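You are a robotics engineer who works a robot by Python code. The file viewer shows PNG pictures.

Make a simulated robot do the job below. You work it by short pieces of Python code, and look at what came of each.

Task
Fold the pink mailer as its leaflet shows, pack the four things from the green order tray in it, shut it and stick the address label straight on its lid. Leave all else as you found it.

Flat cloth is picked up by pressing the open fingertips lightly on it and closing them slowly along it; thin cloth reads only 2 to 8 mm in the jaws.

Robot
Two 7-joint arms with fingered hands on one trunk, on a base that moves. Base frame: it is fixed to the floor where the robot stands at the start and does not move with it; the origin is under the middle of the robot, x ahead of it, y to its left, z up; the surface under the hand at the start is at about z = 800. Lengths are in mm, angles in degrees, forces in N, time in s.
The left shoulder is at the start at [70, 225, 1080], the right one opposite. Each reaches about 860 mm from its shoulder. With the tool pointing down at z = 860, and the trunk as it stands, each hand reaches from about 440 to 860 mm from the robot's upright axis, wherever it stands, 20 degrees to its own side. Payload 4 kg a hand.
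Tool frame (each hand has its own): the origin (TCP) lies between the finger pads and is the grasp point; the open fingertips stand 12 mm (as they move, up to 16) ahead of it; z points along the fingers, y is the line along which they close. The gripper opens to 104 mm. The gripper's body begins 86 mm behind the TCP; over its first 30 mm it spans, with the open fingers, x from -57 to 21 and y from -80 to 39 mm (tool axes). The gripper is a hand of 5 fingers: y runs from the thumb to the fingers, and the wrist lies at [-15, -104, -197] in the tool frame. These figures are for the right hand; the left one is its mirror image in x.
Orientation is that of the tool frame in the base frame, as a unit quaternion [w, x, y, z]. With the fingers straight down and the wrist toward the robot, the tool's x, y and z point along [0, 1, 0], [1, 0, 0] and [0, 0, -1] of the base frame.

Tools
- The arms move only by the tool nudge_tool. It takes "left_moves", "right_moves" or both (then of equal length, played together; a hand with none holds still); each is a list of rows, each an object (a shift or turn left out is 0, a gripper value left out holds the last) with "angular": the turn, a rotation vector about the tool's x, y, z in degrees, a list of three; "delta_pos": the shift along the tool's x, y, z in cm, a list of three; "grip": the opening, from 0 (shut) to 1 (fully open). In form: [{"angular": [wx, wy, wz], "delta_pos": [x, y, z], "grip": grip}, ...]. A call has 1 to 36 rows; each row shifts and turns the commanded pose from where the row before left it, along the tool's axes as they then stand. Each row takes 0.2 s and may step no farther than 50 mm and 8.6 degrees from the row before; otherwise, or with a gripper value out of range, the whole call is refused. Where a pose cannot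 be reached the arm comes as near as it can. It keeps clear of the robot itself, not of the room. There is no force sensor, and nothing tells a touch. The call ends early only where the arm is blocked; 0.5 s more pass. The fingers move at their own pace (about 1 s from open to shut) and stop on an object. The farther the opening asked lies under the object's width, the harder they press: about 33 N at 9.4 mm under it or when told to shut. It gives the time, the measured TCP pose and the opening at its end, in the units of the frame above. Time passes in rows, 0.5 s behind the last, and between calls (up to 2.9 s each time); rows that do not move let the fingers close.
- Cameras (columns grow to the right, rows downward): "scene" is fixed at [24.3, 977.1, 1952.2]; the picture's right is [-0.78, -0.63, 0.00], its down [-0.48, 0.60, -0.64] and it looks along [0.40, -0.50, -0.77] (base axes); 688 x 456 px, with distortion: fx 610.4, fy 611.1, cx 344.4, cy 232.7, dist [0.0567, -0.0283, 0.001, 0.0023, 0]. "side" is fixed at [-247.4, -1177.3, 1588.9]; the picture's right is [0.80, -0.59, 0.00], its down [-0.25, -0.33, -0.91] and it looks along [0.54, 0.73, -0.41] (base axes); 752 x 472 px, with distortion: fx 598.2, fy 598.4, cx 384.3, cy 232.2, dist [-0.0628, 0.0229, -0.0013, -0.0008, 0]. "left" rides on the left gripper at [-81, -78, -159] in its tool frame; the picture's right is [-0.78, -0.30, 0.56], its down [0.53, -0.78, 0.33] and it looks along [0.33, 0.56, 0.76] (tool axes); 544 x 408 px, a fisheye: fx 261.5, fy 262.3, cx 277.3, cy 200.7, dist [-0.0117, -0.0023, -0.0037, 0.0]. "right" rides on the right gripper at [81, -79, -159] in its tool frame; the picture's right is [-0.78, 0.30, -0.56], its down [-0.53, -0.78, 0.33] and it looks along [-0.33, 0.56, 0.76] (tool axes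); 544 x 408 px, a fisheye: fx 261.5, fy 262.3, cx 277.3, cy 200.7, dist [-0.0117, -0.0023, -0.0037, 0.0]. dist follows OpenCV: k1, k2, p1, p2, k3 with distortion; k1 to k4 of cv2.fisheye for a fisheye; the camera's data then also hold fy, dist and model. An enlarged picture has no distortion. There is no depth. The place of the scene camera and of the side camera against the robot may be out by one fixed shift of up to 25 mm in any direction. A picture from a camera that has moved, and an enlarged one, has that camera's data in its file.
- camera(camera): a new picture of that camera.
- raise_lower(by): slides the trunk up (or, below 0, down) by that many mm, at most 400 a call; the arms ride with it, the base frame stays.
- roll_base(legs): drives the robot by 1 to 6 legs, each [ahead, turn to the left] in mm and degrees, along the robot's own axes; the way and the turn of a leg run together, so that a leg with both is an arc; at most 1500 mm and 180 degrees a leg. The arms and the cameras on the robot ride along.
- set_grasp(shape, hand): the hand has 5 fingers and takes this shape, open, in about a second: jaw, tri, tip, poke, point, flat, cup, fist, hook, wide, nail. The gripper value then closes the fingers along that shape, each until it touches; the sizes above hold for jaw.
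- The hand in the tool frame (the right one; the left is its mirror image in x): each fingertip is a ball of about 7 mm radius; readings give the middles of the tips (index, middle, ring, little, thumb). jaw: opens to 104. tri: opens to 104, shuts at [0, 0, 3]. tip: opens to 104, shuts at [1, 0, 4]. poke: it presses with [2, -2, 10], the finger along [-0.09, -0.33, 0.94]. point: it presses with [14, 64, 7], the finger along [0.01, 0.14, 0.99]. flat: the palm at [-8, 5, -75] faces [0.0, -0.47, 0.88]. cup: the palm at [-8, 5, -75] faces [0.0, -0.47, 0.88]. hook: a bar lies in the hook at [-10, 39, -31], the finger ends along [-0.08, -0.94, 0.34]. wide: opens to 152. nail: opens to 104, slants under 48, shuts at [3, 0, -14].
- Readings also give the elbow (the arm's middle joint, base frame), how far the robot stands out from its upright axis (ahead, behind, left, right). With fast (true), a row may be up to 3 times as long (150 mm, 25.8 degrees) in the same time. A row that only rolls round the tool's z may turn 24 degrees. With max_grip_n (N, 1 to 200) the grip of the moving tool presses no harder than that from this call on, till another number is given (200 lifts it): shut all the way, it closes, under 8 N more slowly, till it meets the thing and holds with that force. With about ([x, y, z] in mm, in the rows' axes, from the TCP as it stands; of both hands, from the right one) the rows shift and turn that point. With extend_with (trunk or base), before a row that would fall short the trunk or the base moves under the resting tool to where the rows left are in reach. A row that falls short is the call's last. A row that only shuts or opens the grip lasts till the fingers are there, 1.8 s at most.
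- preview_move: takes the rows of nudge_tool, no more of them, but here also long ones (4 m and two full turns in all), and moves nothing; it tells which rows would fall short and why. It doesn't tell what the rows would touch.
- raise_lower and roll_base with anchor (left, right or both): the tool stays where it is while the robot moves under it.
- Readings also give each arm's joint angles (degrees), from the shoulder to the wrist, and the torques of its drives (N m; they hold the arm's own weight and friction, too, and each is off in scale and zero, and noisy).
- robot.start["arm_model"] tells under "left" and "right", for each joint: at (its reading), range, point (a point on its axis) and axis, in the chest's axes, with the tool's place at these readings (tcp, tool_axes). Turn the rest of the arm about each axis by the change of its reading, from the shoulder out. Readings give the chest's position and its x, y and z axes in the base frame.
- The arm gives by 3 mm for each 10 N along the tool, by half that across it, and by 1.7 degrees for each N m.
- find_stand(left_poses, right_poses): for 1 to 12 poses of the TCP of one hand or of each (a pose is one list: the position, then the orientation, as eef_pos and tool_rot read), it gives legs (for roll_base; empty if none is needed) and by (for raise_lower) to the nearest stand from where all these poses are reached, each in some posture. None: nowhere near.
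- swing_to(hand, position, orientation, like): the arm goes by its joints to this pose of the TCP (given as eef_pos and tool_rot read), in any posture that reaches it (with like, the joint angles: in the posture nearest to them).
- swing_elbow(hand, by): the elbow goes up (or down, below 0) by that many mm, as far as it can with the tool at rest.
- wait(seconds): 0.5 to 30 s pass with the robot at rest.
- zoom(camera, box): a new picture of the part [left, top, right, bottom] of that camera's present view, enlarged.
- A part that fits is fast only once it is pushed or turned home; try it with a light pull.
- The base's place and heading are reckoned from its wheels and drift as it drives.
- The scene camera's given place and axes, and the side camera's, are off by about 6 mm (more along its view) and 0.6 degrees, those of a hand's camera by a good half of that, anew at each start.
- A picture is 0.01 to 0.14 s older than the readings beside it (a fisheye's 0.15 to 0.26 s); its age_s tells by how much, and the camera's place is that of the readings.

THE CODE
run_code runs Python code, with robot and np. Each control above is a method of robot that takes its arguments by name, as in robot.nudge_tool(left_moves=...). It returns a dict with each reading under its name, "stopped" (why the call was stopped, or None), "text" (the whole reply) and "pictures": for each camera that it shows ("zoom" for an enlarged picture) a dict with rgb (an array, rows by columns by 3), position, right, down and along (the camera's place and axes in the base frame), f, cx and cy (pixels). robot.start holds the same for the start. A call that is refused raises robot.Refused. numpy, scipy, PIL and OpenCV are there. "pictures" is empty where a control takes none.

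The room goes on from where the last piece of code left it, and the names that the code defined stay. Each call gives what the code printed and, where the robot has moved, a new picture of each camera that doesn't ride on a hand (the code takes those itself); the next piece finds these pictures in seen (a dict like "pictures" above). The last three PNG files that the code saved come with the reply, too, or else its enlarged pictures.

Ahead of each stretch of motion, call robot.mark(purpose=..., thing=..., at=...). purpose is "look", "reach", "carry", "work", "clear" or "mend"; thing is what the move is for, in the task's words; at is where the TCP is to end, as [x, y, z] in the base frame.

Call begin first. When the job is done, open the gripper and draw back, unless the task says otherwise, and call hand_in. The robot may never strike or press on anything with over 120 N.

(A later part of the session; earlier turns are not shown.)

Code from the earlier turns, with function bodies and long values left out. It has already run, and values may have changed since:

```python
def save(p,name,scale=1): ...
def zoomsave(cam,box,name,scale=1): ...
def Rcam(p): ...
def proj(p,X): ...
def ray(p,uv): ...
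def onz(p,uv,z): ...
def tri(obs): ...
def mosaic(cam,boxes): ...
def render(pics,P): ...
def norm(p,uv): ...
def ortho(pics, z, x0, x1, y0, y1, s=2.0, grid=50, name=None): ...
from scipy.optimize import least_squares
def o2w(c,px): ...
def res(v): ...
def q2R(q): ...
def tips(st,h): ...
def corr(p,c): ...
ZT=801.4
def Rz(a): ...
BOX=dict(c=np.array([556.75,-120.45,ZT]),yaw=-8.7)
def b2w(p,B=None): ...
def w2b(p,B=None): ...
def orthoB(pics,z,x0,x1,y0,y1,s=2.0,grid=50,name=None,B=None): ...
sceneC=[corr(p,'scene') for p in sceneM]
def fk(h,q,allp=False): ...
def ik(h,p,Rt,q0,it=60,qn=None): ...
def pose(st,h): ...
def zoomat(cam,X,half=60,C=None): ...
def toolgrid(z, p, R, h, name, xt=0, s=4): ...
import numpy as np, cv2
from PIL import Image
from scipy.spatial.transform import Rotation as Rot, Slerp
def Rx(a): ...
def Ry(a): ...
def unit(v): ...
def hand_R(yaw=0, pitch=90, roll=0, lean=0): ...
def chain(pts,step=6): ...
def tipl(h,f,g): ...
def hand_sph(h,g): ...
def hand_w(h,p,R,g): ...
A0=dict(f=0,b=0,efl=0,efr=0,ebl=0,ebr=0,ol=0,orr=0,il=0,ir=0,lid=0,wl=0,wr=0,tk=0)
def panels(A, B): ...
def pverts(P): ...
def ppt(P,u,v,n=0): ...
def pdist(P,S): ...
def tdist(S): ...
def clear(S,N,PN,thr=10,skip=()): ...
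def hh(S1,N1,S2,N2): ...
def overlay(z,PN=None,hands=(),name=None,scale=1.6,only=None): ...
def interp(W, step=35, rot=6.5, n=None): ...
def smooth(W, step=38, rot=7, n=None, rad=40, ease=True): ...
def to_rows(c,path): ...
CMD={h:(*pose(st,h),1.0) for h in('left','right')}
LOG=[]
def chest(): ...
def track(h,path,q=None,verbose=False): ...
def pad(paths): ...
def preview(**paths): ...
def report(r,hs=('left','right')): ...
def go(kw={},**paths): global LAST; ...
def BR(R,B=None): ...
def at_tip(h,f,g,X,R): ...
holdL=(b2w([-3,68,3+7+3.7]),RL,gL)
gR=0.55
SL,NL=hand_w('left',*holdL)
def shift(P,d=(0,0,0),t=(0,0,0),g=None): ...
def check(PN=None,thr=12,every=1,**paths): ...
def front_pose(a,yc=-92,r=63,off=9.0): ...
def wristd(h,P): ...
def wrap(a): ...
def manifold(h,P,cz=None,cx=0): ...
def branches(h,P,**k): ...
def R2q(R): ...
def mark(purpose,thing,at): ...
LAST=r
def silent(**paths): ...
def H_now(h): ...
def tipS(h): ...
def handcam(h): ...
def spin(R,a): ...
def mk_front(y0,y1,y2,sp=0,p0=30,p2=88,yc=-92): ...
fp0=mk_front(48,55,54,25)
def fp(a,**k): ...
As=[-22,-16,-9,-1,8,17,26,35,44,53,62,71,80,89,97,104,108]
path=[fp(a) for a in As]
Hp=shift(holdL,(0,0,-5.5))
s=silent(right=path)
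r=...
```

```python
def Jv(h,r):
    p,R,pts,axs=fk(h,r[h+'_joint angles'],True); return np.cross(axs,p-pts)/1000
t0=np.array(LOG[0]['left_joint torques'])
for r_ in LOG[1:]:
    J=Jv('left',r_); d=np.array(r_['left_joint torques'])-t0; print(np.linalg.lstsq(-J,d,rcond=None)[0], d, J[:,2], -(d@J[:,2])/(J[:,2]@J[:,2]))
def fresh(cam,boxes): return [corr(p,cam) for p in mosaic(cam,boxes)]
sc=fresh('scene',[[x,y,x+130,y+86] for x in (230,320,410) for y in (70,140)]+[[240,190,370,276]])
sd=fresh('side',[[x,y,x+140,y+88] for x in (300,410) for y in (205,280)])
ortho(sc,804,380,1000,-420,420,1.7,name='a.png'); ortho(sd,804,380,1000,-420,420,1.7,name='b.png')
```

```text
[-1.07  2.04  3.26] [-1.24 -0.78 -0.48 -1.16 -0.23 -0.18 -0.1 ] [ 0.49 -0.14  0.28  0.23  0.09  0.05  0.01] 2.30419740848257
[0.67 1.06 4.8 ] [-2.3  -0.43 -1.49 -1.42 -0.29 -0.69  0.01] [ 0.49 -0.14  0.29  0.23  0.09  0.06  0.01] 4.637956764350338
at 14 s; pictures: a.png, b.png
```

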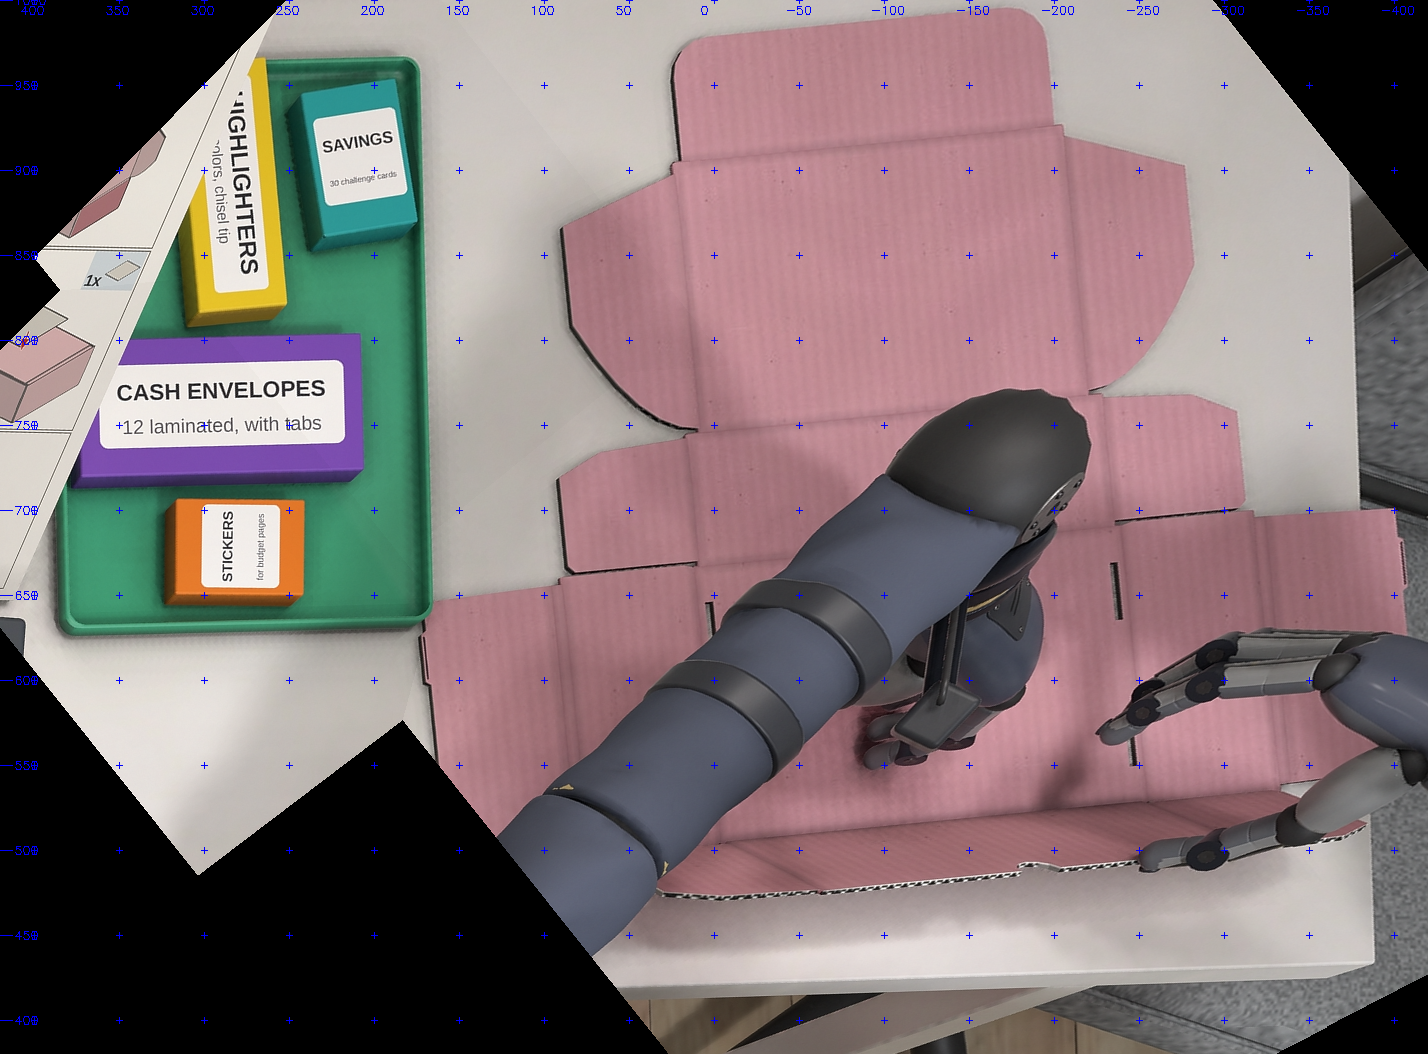

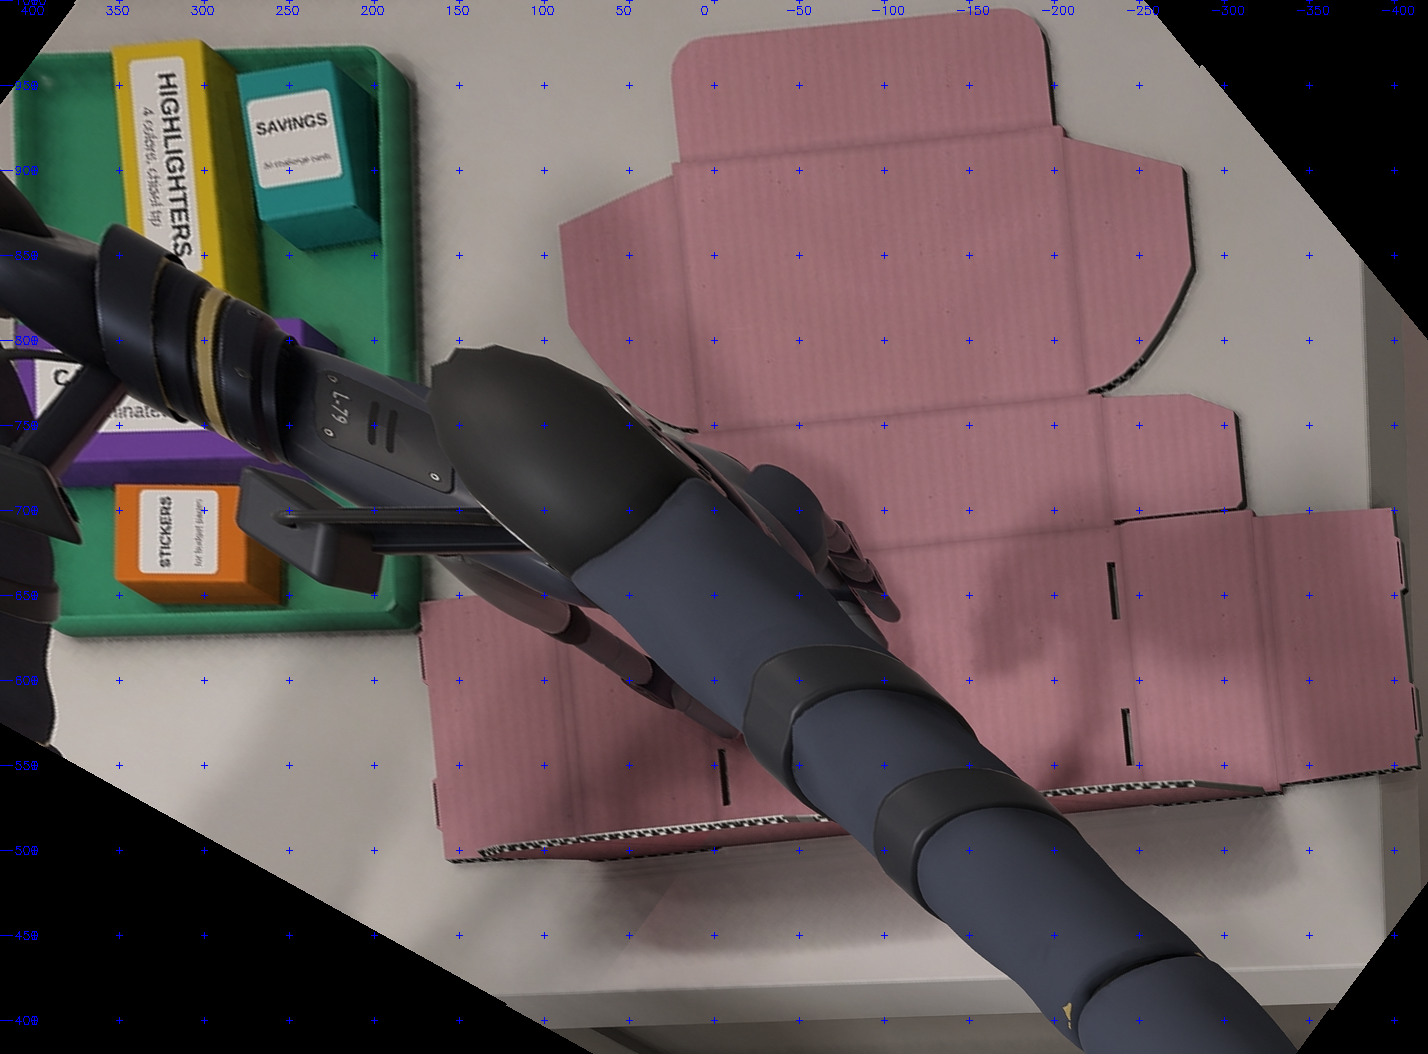

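```python
def cmd_offset(h):
    # where the controller's commanded pose stands, from previews (nothing moves)
    key=h+' fingertips at the last pose, as now bent (base frame)'; acc=[]
    T=np.array(LAST[h+'_fingertips']); p,R,_=CMD[h]
    for d in ([0,0,0],[.033,.033,.033],[-.033,-.033,-.033]):
        r=robot.preview_move(**{h+'_moves':[dict(delta_pos=d)]}); acc.append(np.array(r[key])-(p+R@np.array(d)*10+T@R.T))
    return np.mean(acc,axis=(0,1))
for h in('left','right'): print(h,cmd_offset(h),'measured-CMD',pose(LAST,h)[0]-CMD[h][0])
def fitB(pairs):
    a=np.array([p[0] for p in pairs],float); b=np.array([p[1] for p in pairs],float)
    f=lambda v:((a@Rz(v[2])[:2,:2].T+v[:2])-b).ravel()
    s=least_squares(f,[550,-100,0]); print('fit',s.x,'res',np.abs(s.fun).max()); return dict(c=np.array([s.x[0],s.x[1],ZT]),yaw=s.x[2])
o=lambda u,v:(1000-(v+.5)/1.7,420-(u+.5)/1.7)
BOX=fitB([((319,114.5),o(673,162)),((319,-114.5),o(1062,126)),((43.5,-119.3),o(1115,591)),((-43,-119.3),o(1128,737)),((-43,119.5),o(724,777)),((76,-287),o(1392,509)),((-76,287),o(447,858))])
zA=zoomat('side',b2w([-60,0,30]),100); zB=zoomat('scene',b2w([-60,-20,30]),80)
PN=panels(dict(f=52),BOX)
overlay(zA,PN,[tipS('left'),tipS('right')],'a.png'); overlay(zB,PN,[tipS('left'),tipS('right')],'b.png')
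print(w2b(tips(LAST,'right')),w2b(tips(LAST,'left')))
Image.fromarray(np.hstack([ortho(sceneC,804,600,1000,130,420,2),ortho(sc,804,600,1000,130,420,2)])).save('c.png')
```

```text
left [-0.67  1.05  1.26] measured-CMD [ 0.93 -0.12  4.8 ]
right [0.09 0.02 0.25] measured-CMD [-1.72 -0.41  2.67]
fit [ 597.43 -121.12    5.46] res 0.6062267796032756
[[ -66.68  -29.47   77.7 ]
 [ -60.25  -44.5    72.67]
 [ -52.41  -59.77   70.79]
 [ -45.27  -77.75   77.93]
 [-131.44  -59.07   66.71]] [[-40.77  36.19   9.2 ]
 [-23.9   32.79   9.84]
 [ -8.06  27.38  13.08]
 [  6.96  22.29  25.01]
 [-16.68 108.09  10.35]]
at 14 s; pictures: scene, side, a.png, b.png, c.png
```

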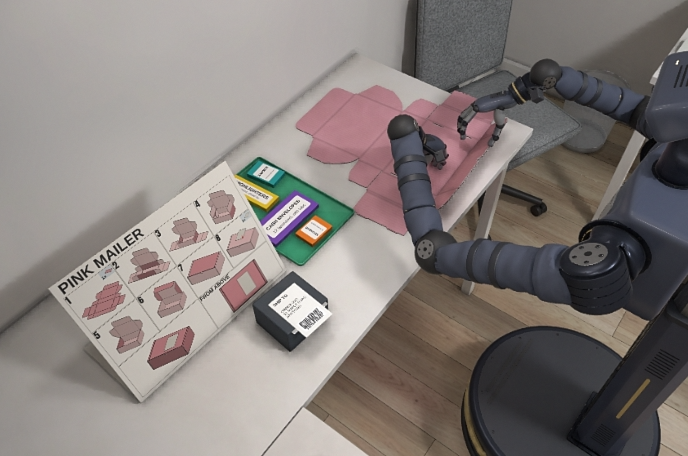

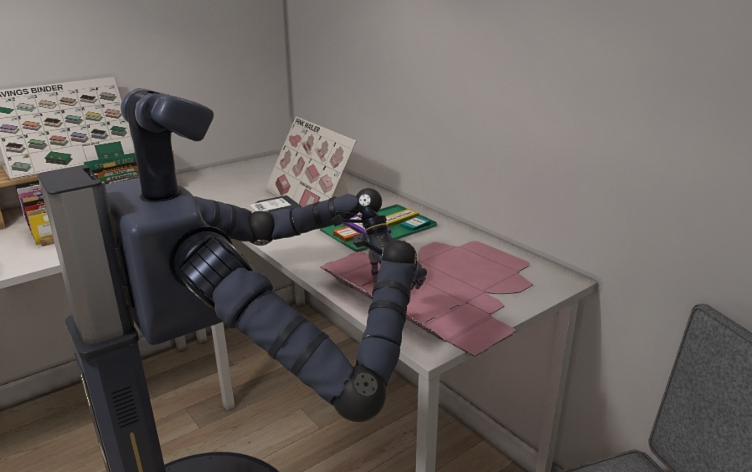

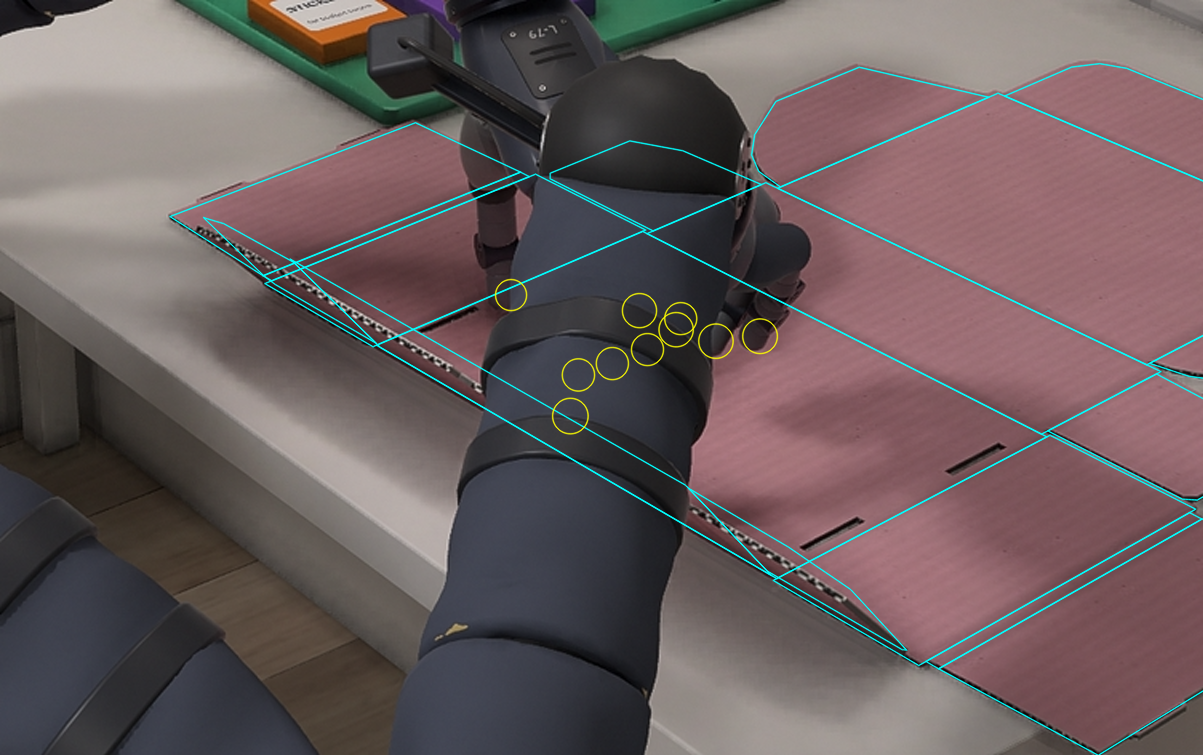

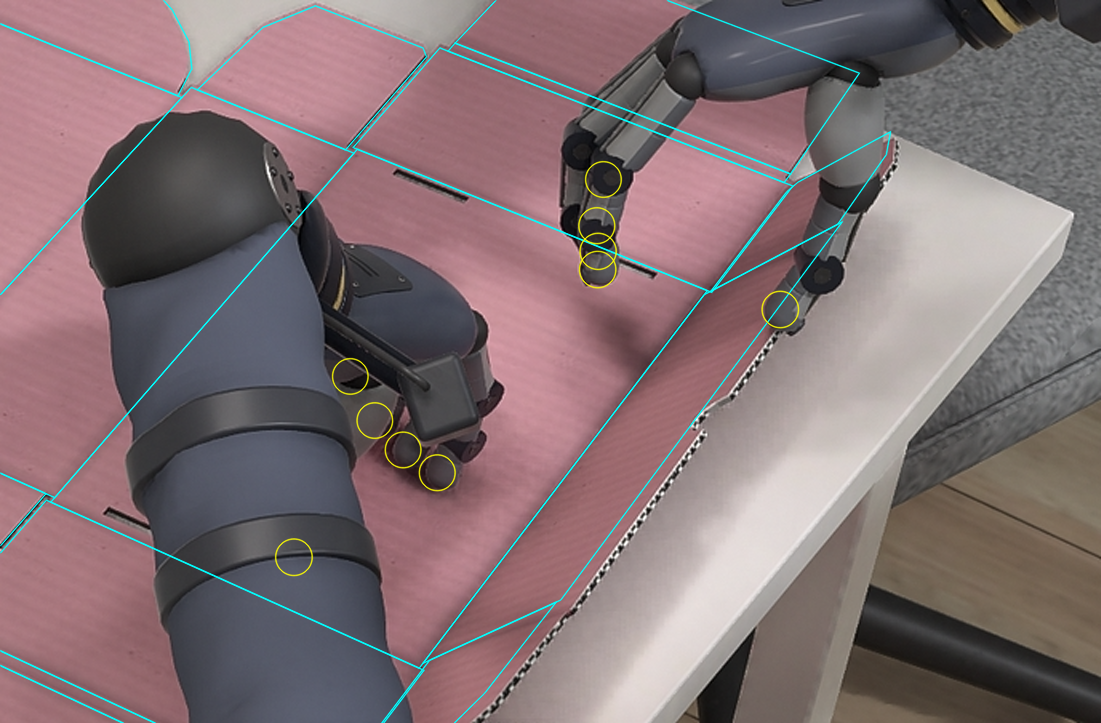

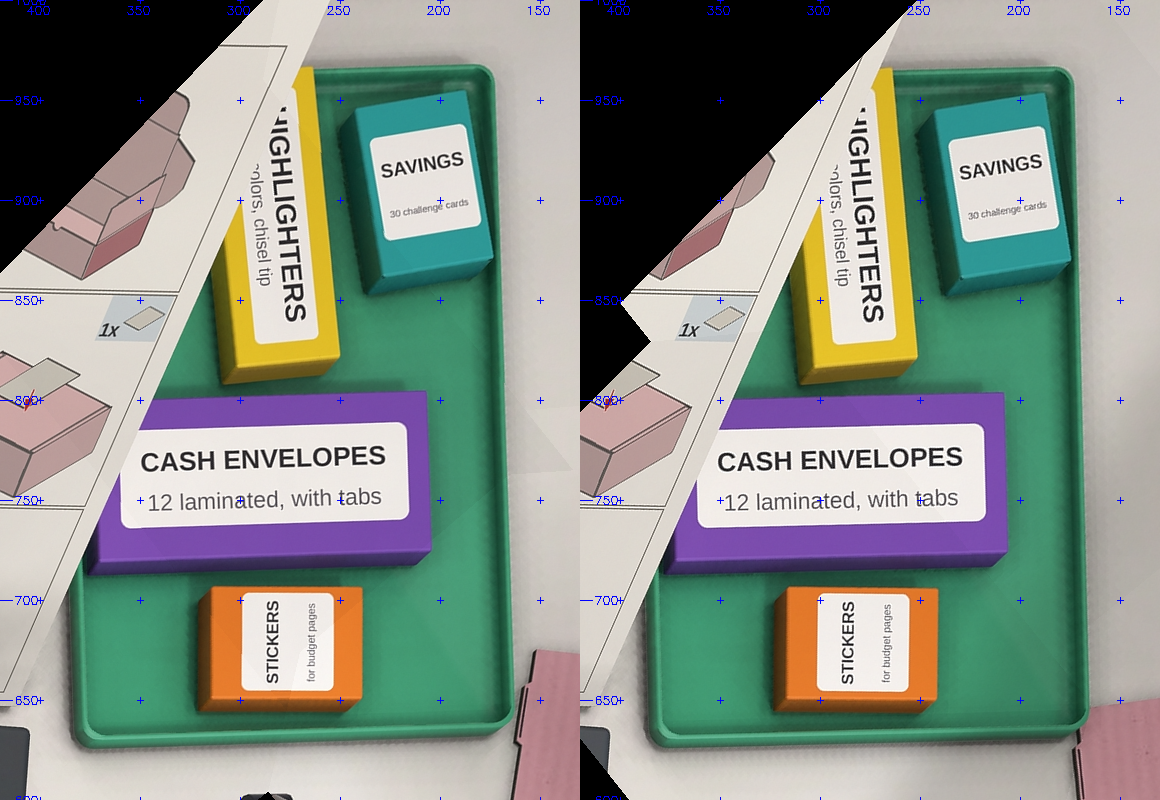

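```python
def sync(h):
    d=cmd_offset(h); CMD[h]=(CMD[h][0]+d,CMD[h][1],CMD[h][2]); return d
print(sync('left'))
ZF=803.7   # floor panel's top, from the touch
gL=0.9
def hold_pose(h,X,Y,press,yaw,g,lean=0,B=None):
    R=BR(hand_R(yaw=yaw,lean=lean),B)
    # level the thumb and the lowest finger
    for k in range(3):
        t=R@tipl(h,'th',g); f=min((R@tipl(h,n,g) for n in('ix','md','rg')),key=lambda v:v[2])
        R=R@Rx(np.degrees((t[2]-f[2])/np.linalg.norm(t-f))*(1 if (R[:,2][2]<0) else -1)*-1) if abs(t[2]-f[2])>.05 else R
    t=R@tipl(h,'th',g); f=min((R@tipl(h,n,g) for n in('ix','md','rg')),key=lambda v:v[2])
    m=(t+R@tipl(h,'ix',g))/2; p=b2w([X,Y,0],B)-m; p[2]=ZF+7-(t[2]+f[2])/2-press
    return (p,R,g),t[2]-f[2]
HL,dz=hold_pose('left',-1,42,7.5,-90,gL); print(HL[0],dz)
def fork_front(a,yc=-88,r=62,off=9.0,phi=38,rot=None,g=gR):
    ar=np.radians(a); X=np.array([-81-r*np.cos(ar)-off*np.sin(ar),yc,1.5+r*np.sin(ar)-off*np.cos(ar)])
    t=np.radians(min(a,np.interp(a,[50,125],[50,100])) if rot is None else rot); ph=np.radians(phi)
    y=np.array([np.sin(t),0,np.cos(t)]); z=np.array([np.cos(t),0,-np.sin(t)])*np.cos(ph)+np.array([0,1,0])*np.sin(ph)
    return at_tip('right','th',g,b2w(X),BR(np.c_[np.cross(y,z),y,z]))
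up=shift(CMD['right'],d=BR(np.eye(3))@[-5,-3,9])
W1=fork_front(47,r=86,off=19,rot=55,yc=-80)
pR=smooth([CMD['right'],up,W1],n=9,rad=8,step=12)
pL=smooth([CMD['left'],shift(CMD['left'],(0,0,16)),shift(HL,(0,0,20)),HL],n=9,rad=10,step=15)
check(panels(dict(f=47),BOX),left=pL,right=pR)
print(silent(left=pL,right=pR))
SL,NL=hand_w('left',*shift(HL,(0,0,7.5)))
path=[fork_front(a) for a in range(47,130,10)]
T=track('right',pR+path)[len(pR):]
for a,P,t in zip(range(47,130,10),path,T):
    S,N=hand_w('right',*P); pn=panels(dict(f=a),BOX); print(a,clear(S,N,pn,12),pdist(pn['f'],S[N=='th']).min().round(),hh(S,N,SL,NL),clear(SL,NL,pn,20,skip=('base','table')),t[0].round())
```

```text
[-0.67  1.05  1.26]
[595.51 -80.02 806.26] 0.009766128843879951
 0 hh 49(md-ixT) | l [563 -52 816] ['base:mdT 1', 'ol:thT 10', 'table:mdT 4'] q[ 62   6 -50  66  78 -84 -52] | r [ 505 -180  877] ['f:thT 1'] q[ 34  53 -26 118  70 -66  22]
 1 hh 54(md-ixT) | l [564 -52 826] ['base:mdT 10'] q[ 64   7 -53  67  80 -83 -51] | r [ 501 -184  882] ['f:thT 4'] q[ 31  55 -24 120  71 -63  22]
 2 hh 61(md-ixT) | l [572 -59 827] ['base:mdT 11'] q[ 65   7 -55  66  81 -81 -48] | r [ 498 -189  881] ['f:thT 1'] q[ 24  57 -20 122  71 -55  22]
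 3 hh 70(md-ixT) | l [579 -66 827] ['base:mdT 12'] q[ 66   7 -56  65  81 -78 -45] | r [ 495 -194  880] ['f:thT 0'] q[ 16  60 -16 124  70 -47  23]
 4 hh 78(ix-ixT) | l [587 -72 826] ['base:mdT 12'] q[ 67   6 -58  63  80 -75 -42] | r [ 491 -199  879] ['f:thT 2'] q[  8  61 -11 125  70 -39  22]
 5 hh 87(ix-ixT) | l [594 -79 826] ['base:thT 11'] q[ 68   6 -59  62  80 -73 -40] | r [ 488 -204  878] ['f:thT 5'] q[  1  61  -7 126  69 -32  22]
 6 hh 97(ix-ixT) | l [596 -80 816] ['base:thT 1', 'table:thT 4'] q[ 67   6 -60  62  80 -71 -40] | r [ 484 -209  876] ['f:thT 8'] q[ -7  60  -3 126  70 -24  20]
 7 hh 105(ix-ixT) | l [596 -80 809] ['base:thT -6', 'table:thT -3'] q[ 67   6 -61  61  81 -70 -40] | r [ 482 -213  876] ['f:thT 10'] q[-11  60  -1 126  71 -19  18]
 8 hh 108(ix-ixT) | l [596 -80 806] ['base:thT -9', 'table:thT -6'] q[ 67   6 -62  61  81 -69 -40] | r [ 481 -214  875] ['f:thT 11'] q[-13  60  -1 126  72 -17  17]
every row is in reach
47 ['f:thT -0', 'efr:th 9'] 0.0 99(ixT-ix) [] [  1.  73. -26. 120.  78.   9.  12.]
57 ['f:thT -0', 'efr:th 10'] 0.0 91(ixT-md) [] [  1.  68. -18. 120.  69.  -8.  24.]
67 ['f:thT -0', 'efr:th 11'] 1.0 81(ixT-md) [] [  8.  66. -19. 119.  71. -19.  27.]
77 ['f:thT -0', 'efr:th 12'] 2.0 72(ixT-md) [] [ 16.  64. -22. 116.  73. -29.  30.]
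87 ['f:thT -0'] 2.0 63(ixT-md) [] [ 24.  61. -25. 113.  75. -39.  31.]
97 ['f:thT -0'] 3.0 56(ixT-md) [] [ 31.  58. -28. 108.  77. -48.  33.]
107 ['f:thT -0'] 4.0 52(ixT-md) [] [ 37.  54. -31. 102.  79. -56.  34.]
117 ['f:thT -0'] 4.0 50(ixT-md) [] [ 43.  51. -34.  96.  80. -62.  35.]
127 ['f:thT -0'] 5.0 51(ixT-md) ['f:ix 17'] [ 47.  48. -37.  90.  81. -67.  35.]
at 14 s; pictures: scene, side
```

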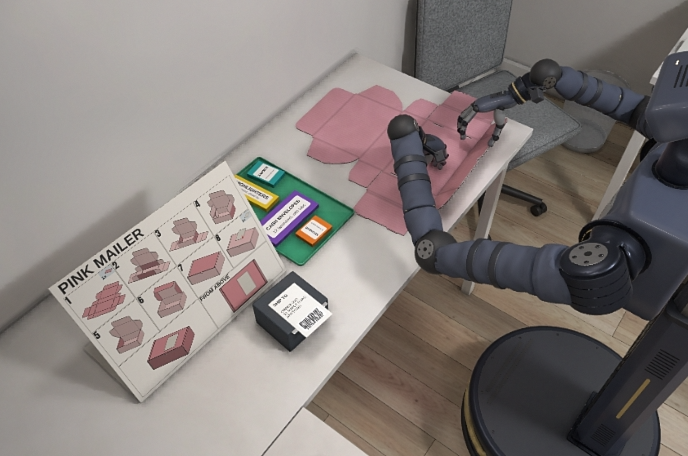

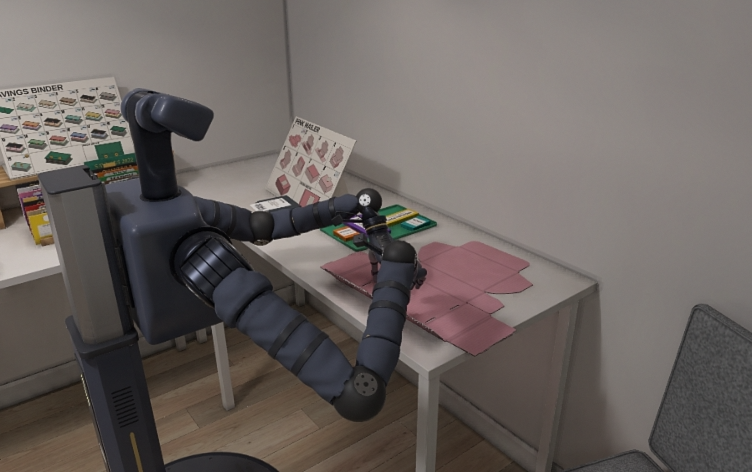

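```python
up=shift(CMD['right'],d=BR(np.eye(3))@[-8,-3,14])
W1=fork_front(47,r=88,off=19,rot=52,yc=-82,phi=42)
W0=fork_front(47,r=95,off=10,rot=62,yc=-74,phi=36)
pR=smooth([CMD['right'],up,W0,W1],n=10,rad=8,step=12)
pL=[CMD['left']]+smooth([CMD['left'],shift(CMD['left'],(0,0,16)),shift(HL,(0,0,20)),HL],n=9,rad=10,step=15)
print([clear(*hand_w('right',*P),panels(dict(f=47),BOX),30) for P in pR])
s=silent(left=pL,right=pR); print(s)
if 'every' in s:
    mark('mend','pink mailer, firmer hold after it slid',HL[0])
    r=go(left=pL,right=pR)
    print(r['left_fingertips'],r['left_joint torques']); print(w2b(tips(r,'left')))
    zA=zoomat('side',b2w([-60,0,30]),100); zB=zoomat('scene',b2w([-60,-20,30]),80)
    PN=panels(dict(f=47),BOX)
    overlay(zA,PN,[tipS('left'),tipS('right')],'a.png'); overlay(zB,PN,[tipS('left'),tipS('right')],'b.png')
```

```text
[['f:thT 1'], ['f:thT 9'], ['f:thT 8'], ['f:thT 7'], ['f:thT 7'], ['f:thT 9'], ['f:thT 10'], ['f:thT 11'], ['f:thT 12'], ['f:thT 12']]
every row is in reach
t 16.8 rows 10 chest [-1.0, -0.2, 1079.4]
left at [596.3 -81.3 813.7] err [ 0.8 -1.3  7.4] rot err [-0.4 -0.5  0.3] open 94.0 q [ 61.   2. -48.  62.  68. -78. -42.] elbow [364. 220. 931.]
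right at [ 477.3 -216.4  880. ] err [-1.5  0.1  1.7] rot err [-0.2  0.2 -0.1] open 56.4 q [-15.  58.   1. 124.  98. -14. -10.] elbow [  48. -508.  909.]
[[-6.5, 54.3, 3.9], [10.8, 53.5, 4.4], [26.6, 53.6, 0.7], [42.5, 50.3, -16.2], [0.3, -54.3, 2.8]] [10.65, 0.71, 1.6, 0.69, -0.33, 0.05, -0.1]
[[ -3.56 -14.66   9.67]
 [ 13.74 -13.79   9.3 ]
 [ 29.51 -13.73  13.14]
 [ 45.24  -9.94  30.1 ]
 [  2.74  93.96   8.18]]
at 17 s; pictures: scene, side, a.png, b.png
```

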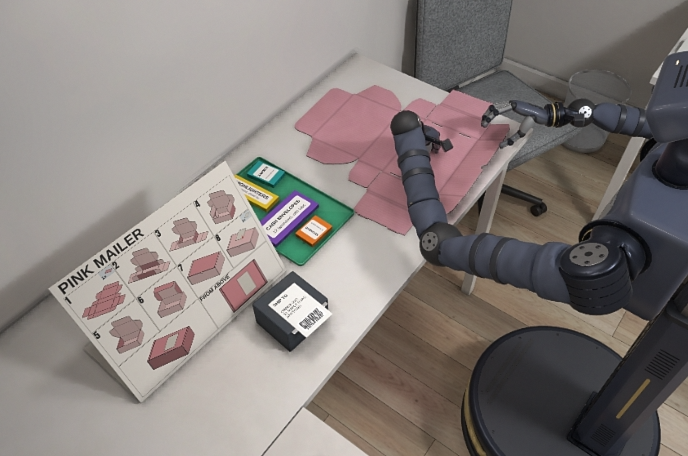

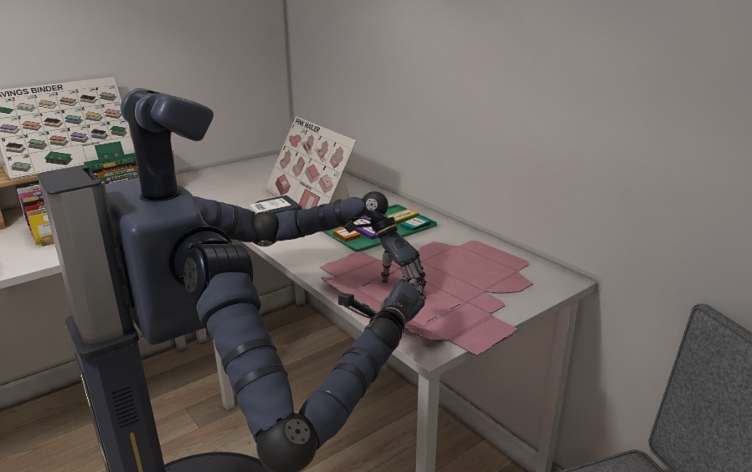

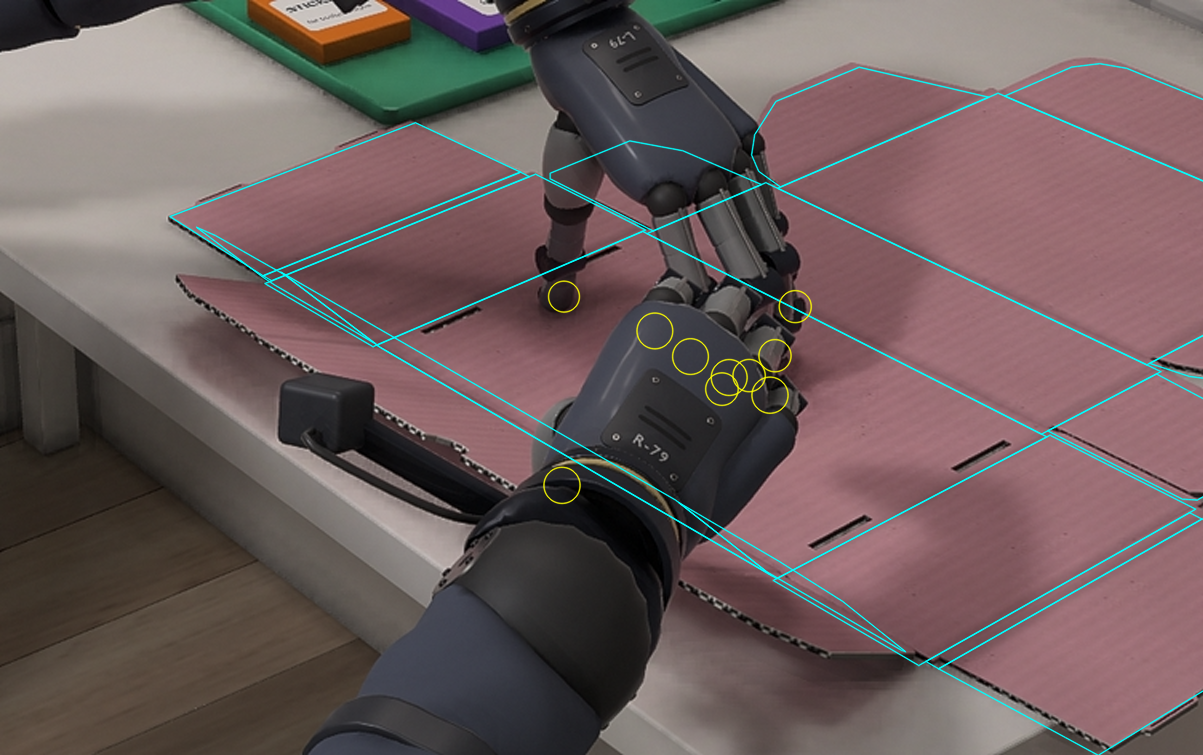

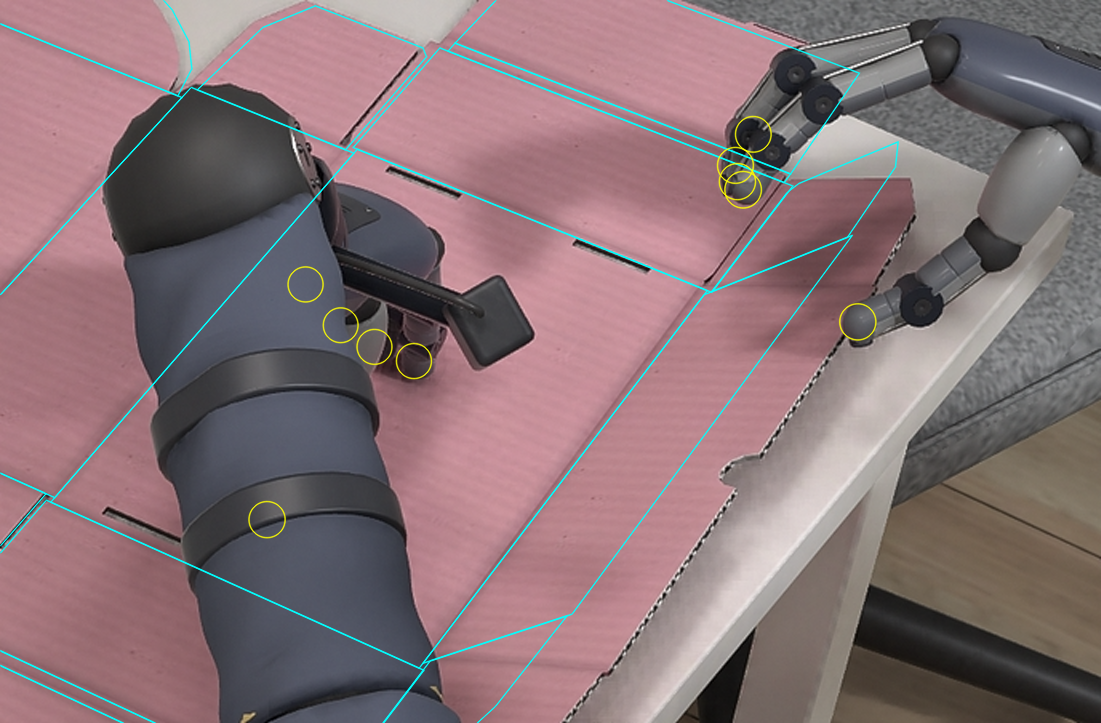

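```python
ANG=dict(A0)
def fit(obs,free,A=None,B=None,scale=1.6,prior=None):
    A=dict(A or ANG); B=B or BOX
    def unpack(v):
        a=dict(A); b=dict(c=B['c'].copy(),yaw=B['yaw'])
        for k,x in zip(free,v):
            if k=='x': b['c'][0]=x
            elif k=='y': b['c'][1]=x
            elif k=='yaw': b['yaw']=x
            else: a[k]=x
        return a,b
    v0=np.array([dict(x=B['c'][0],y=B['c'][1],yaw=B['yaw'],**A)[k] for k in free],float)
    def f(v):
        a,b=unpack(v); pn=panels(a,b); out=[]
        for z,k,uv,px in obs:
            X=ppt(pn[k],*uv); mm=np.linalg.norm(X-z['position'])/z['f']
            out+=list((proj(z,X)[0]-((np.array(px)+.5)/z.get('scale',scale)-.5))*mm)
        return np.r_[out,(v-v0)*0.003]
    s=least_squares(f,v0); a,b=unpack(s.x)
    print({k:round(float(x),1) for k,x in zip(free,s.x)},'res',np.linalg.norm(s.fun[:2*len(obs)].reshape(-1,2),axis=1).round(1)); return a,b
SLOT=dict(rf=(43.5,-119.5,1.5),rn=(-43,-119.5,1.5),lf=(43.5,119.5,1.5),ln=(-43,119.5,1.5))
ANG['f']=22
ANG,BOX=fit([(zB,'base',SLOT['rf'],(423,183)),(zB,'base',SLOT['rn'],(611,256)),(zA,'base',SLOT['rf'],(980,456)),(zA,'base',SLOT['rn'],(840,532)),(zA,'base',SLOT['ln'],(451,319)),
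 (zB,'efr',(73,52),(914,217)),(zB,'efr',(61,77.5),(912,180)),(zA,'efr',(73,52),(826,655)),(zA,'efl',(-61,77.5),(178,276))],['x','y','yaw','f'])
J=Jv('left',LAST); d=np.array(LAST['left_joint torques'])-t0; print(np.linalg.lstsq(-J,d,rcond=None)[0])
for a in (18,20,25,30,40):
  for rot in (a,a+10,a+20):
    P=fork_front(a,rot=rot,phi=42,r=66); S,N=hand_w('right',*P); pn=panels(dict(f=a),BOX); print(a,rot,clear(S,N,pn,12),pdist(pn['f'],S[N=='th']).min().round())
```

```text
{'x': 598.9, 'y': -125.2, 'yaw': 8.0, 'f': 22.6} res [ 2.9  3.5  4.4  5.7  3.5  3.7  3.7 18.5  8.1]
[ 0.16 -0.15  8.91]
18 18 ['f:thT -0', 'efr:th 10', 'table:thT 6'] 0.0
18 28 ['f:th -2', 'efr:th 8', 'table:thT 6'] -2.0
18 38 ['f:th -5', 'efr:th 7', 'table:thT 6'] -5.0
20 20 ['f:thT -0', 'efr:th 10', 'table:thT 8'] 0.0
20 30 ['f:th -2', 'efr:th 8', 'table:thT 8'] -2.0
20 40 ['f:th -5', 'efr:th 7', 'table:thT 8'] -5.0
25 25 ['f:thT -0', 'efr:th 10'] 0.0
25 35 ['f:th -2', 'efr:th 8'] -2.0
25 45 ['f:th -5', 'efr:th 7'] -5.0
30 30 ['f:thT 0', 'efr:th 10'] 0.0
30 40 ['f:th -2', 'efr:th 8'] -2.0
30 50 ['f:th -5', 'efr:th 7'] -5.0
40 40 ['f:thT 0', 'efr:th 10'] 0.0
40 50 ['f:th -2', 'efr:th 8'] -2.0
40 60 ['f:th -5', 'efr:th 7'] -5.0
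at 17 s; pictures: none, as the robot has not moved
```

```python
ANG,BOX=fit([(zB,'base',SLOT['rf'],(423,183)),(zB,'base',SLOT['rn'],(611,256)),(zA,'base',SLOT['rf'],(980,456)),(zA,'base',SLOT['rn'],(840,532)),(zA,'base',SLOT['ln'],(451,319)),
 (zB,'efr',(73,52),(914,217)),(zB,'efr',(61,77.5),(912,180)),(zA,'efr',(61,77.5),(826,655)),(zA,'efl',(-61,77.5),(178,276))],['x','y','yaw','f'])
PN=panels(ANG,BOX); overlay(zA,PN,[],'a.png'); overlay(zB,PN,[],'b.png')
a0=ANG['f']
rotf=lambda a:np.interp(a,[20,50,90,130],[31,55,85,105])
ff=lambda a,**k:fork_front(a,**{**dict(yc=-82,phi=42,r=np.interp(a,[20,90],[64,62]),rot=rotf(a)),**k})
app=smooth([CMD['right'],ff(a0,r=100,off=14,rot=38),ff(a0,r=80,off=14),ff(a0,off=13)],step=14,rad=8)
print(len(app),[clear(*hand_w('right',*P),PN,8) for P in app])
As=list(np.arange(a0+3,60,8)); path=app+[ff(a) for a in As]
T=track('right',path+[ff(a) for a in range(66,130,8)]); print([tuple(t[0][4:].round().astype(int).tolist()) for t in T])
print(silent(right=path+[ff(a) for a in range(66,130,8)]))
```

```text
{'x': 599.3, 'y': -121.6, 'yaw': 6.1, 'f': 25.4} res [0.1 0.5 0.8 0.1 0.6 0.4 0.7 0.5 1.2]
7 [['f:thT 8'], [], [], ['f:thT 8'], ['f:thT 4'], ['f:th 2'], ['f:th 1']]
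[(102, -19, -20), (108, -27, -35), (112, -35, -47), (112, -39, -51), (111, -41, -53), (109, -42, -52), (108, -43, -52), (104, -42, -46), (97, -39, -31), (89, -38, -16), (82, -40, -2), (76, -47, 13), (75, -52, 20), (75, -58, 25), (75, -63, 28), (75, -66, 30), (76, -69, 31), (77, -72, 32), (77, -74, 33)]
every row is in reach
at 17 s; pictures: scene, side, a.png, b.png
```

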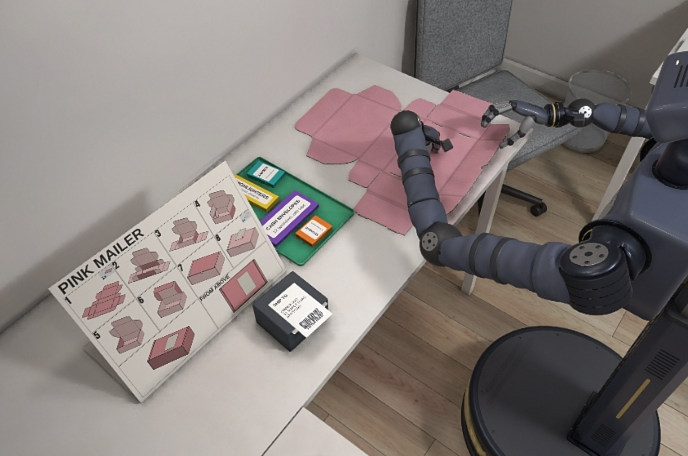

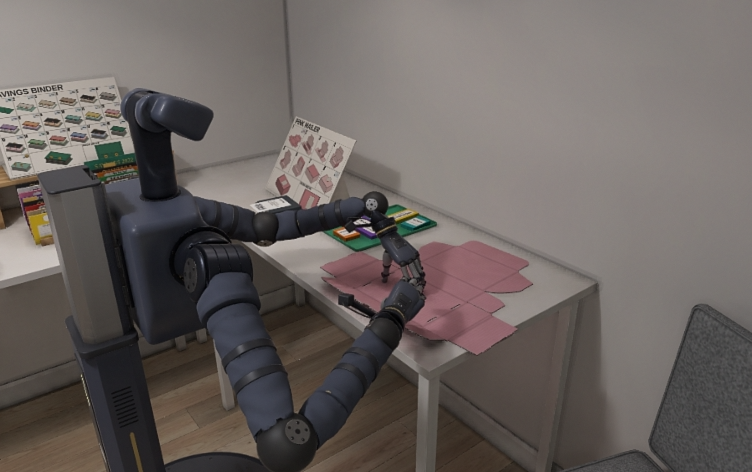

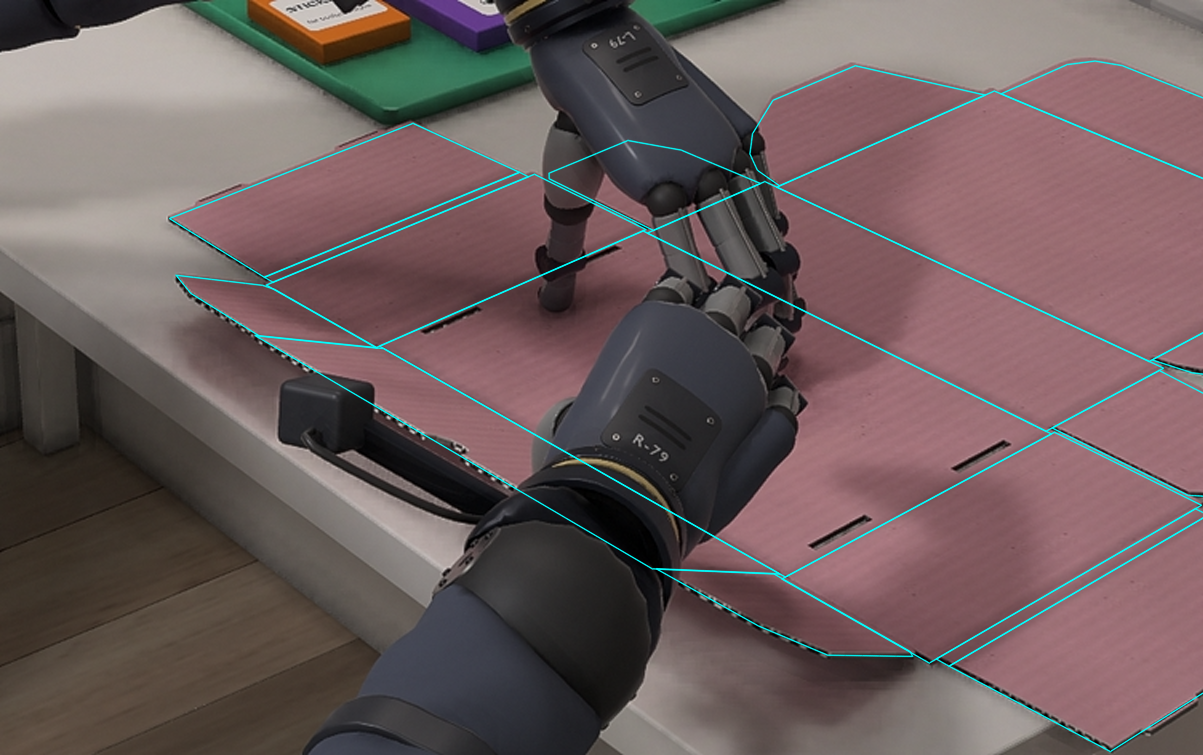

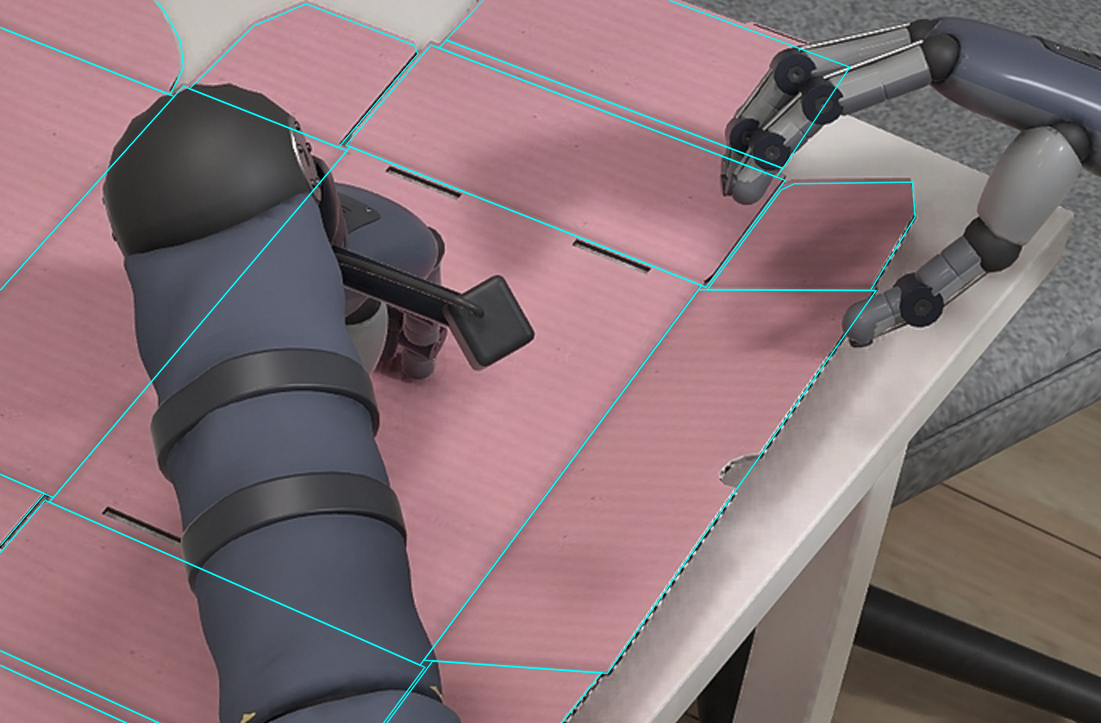

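```python
HL=shift(HL,(0,0,-3.5))
path=app+[ff(a) for a in (29,36,44,52,60,68,76,82)]
mark('work','pink mailer front wall',path[-1][0])
r=go(left=interp([CMD['left'],HL],n=2),right=path)
print(r['left_joint torques'],r['right_joint torques'],r['left_fingertips'])
ANG['f']=82
def look(c=(0,0,50),hs=100,hc=90,only=None,tips_=True):
    global zA,zB
    zA=zoomat('side',b2w(c),hs); zB=zoomat('scene',b2w(c),hc); PN=panels(ANG,BOX); T=[tipS('left'),tipS('right')] if tips_ else []
    overlay(zA,PN,T,'a.png',only=only); overlay(zB,PN,T,'b.png',only=only)
look((-40,0,30))
```

```text
t 20.3 rows 15 chest [-1.9, -0.5, 1079.1]
left at [596.6 -81.6 813.5] err [ 1.1 -1.6 10.7] rot err [-0.1 -0.8  0.4] open 93.4 q [ 61.   1. -48.  62.  68. -77. -42.] elbow [368. 215. 932.]
right at [ 544.9 -213.6  873.2] err [-0.7 -2.2  1.2] rot err [-0.2 -0.2 -0.1] open 55.7 q [ 26.  60. -26. 110.  83. -42.  28.] elbow [ 162. -507.  935.]
[9.11, -0.56, 0.27, -0.53, -0.34, -0.33, -0.09] [11.48, 9.37, 9.78, 3.02, 0.12, 1.73, 0.49] [[-6.5, 54.3, 3.9], [10.8, 54.8, 3.3], [26.6, 53.6, 0.7], [42.9, 51.0, -16.7], [0.3, -54.3, 2.8]]
at 21 s; pictures: scene, side, a.png, b.png
```

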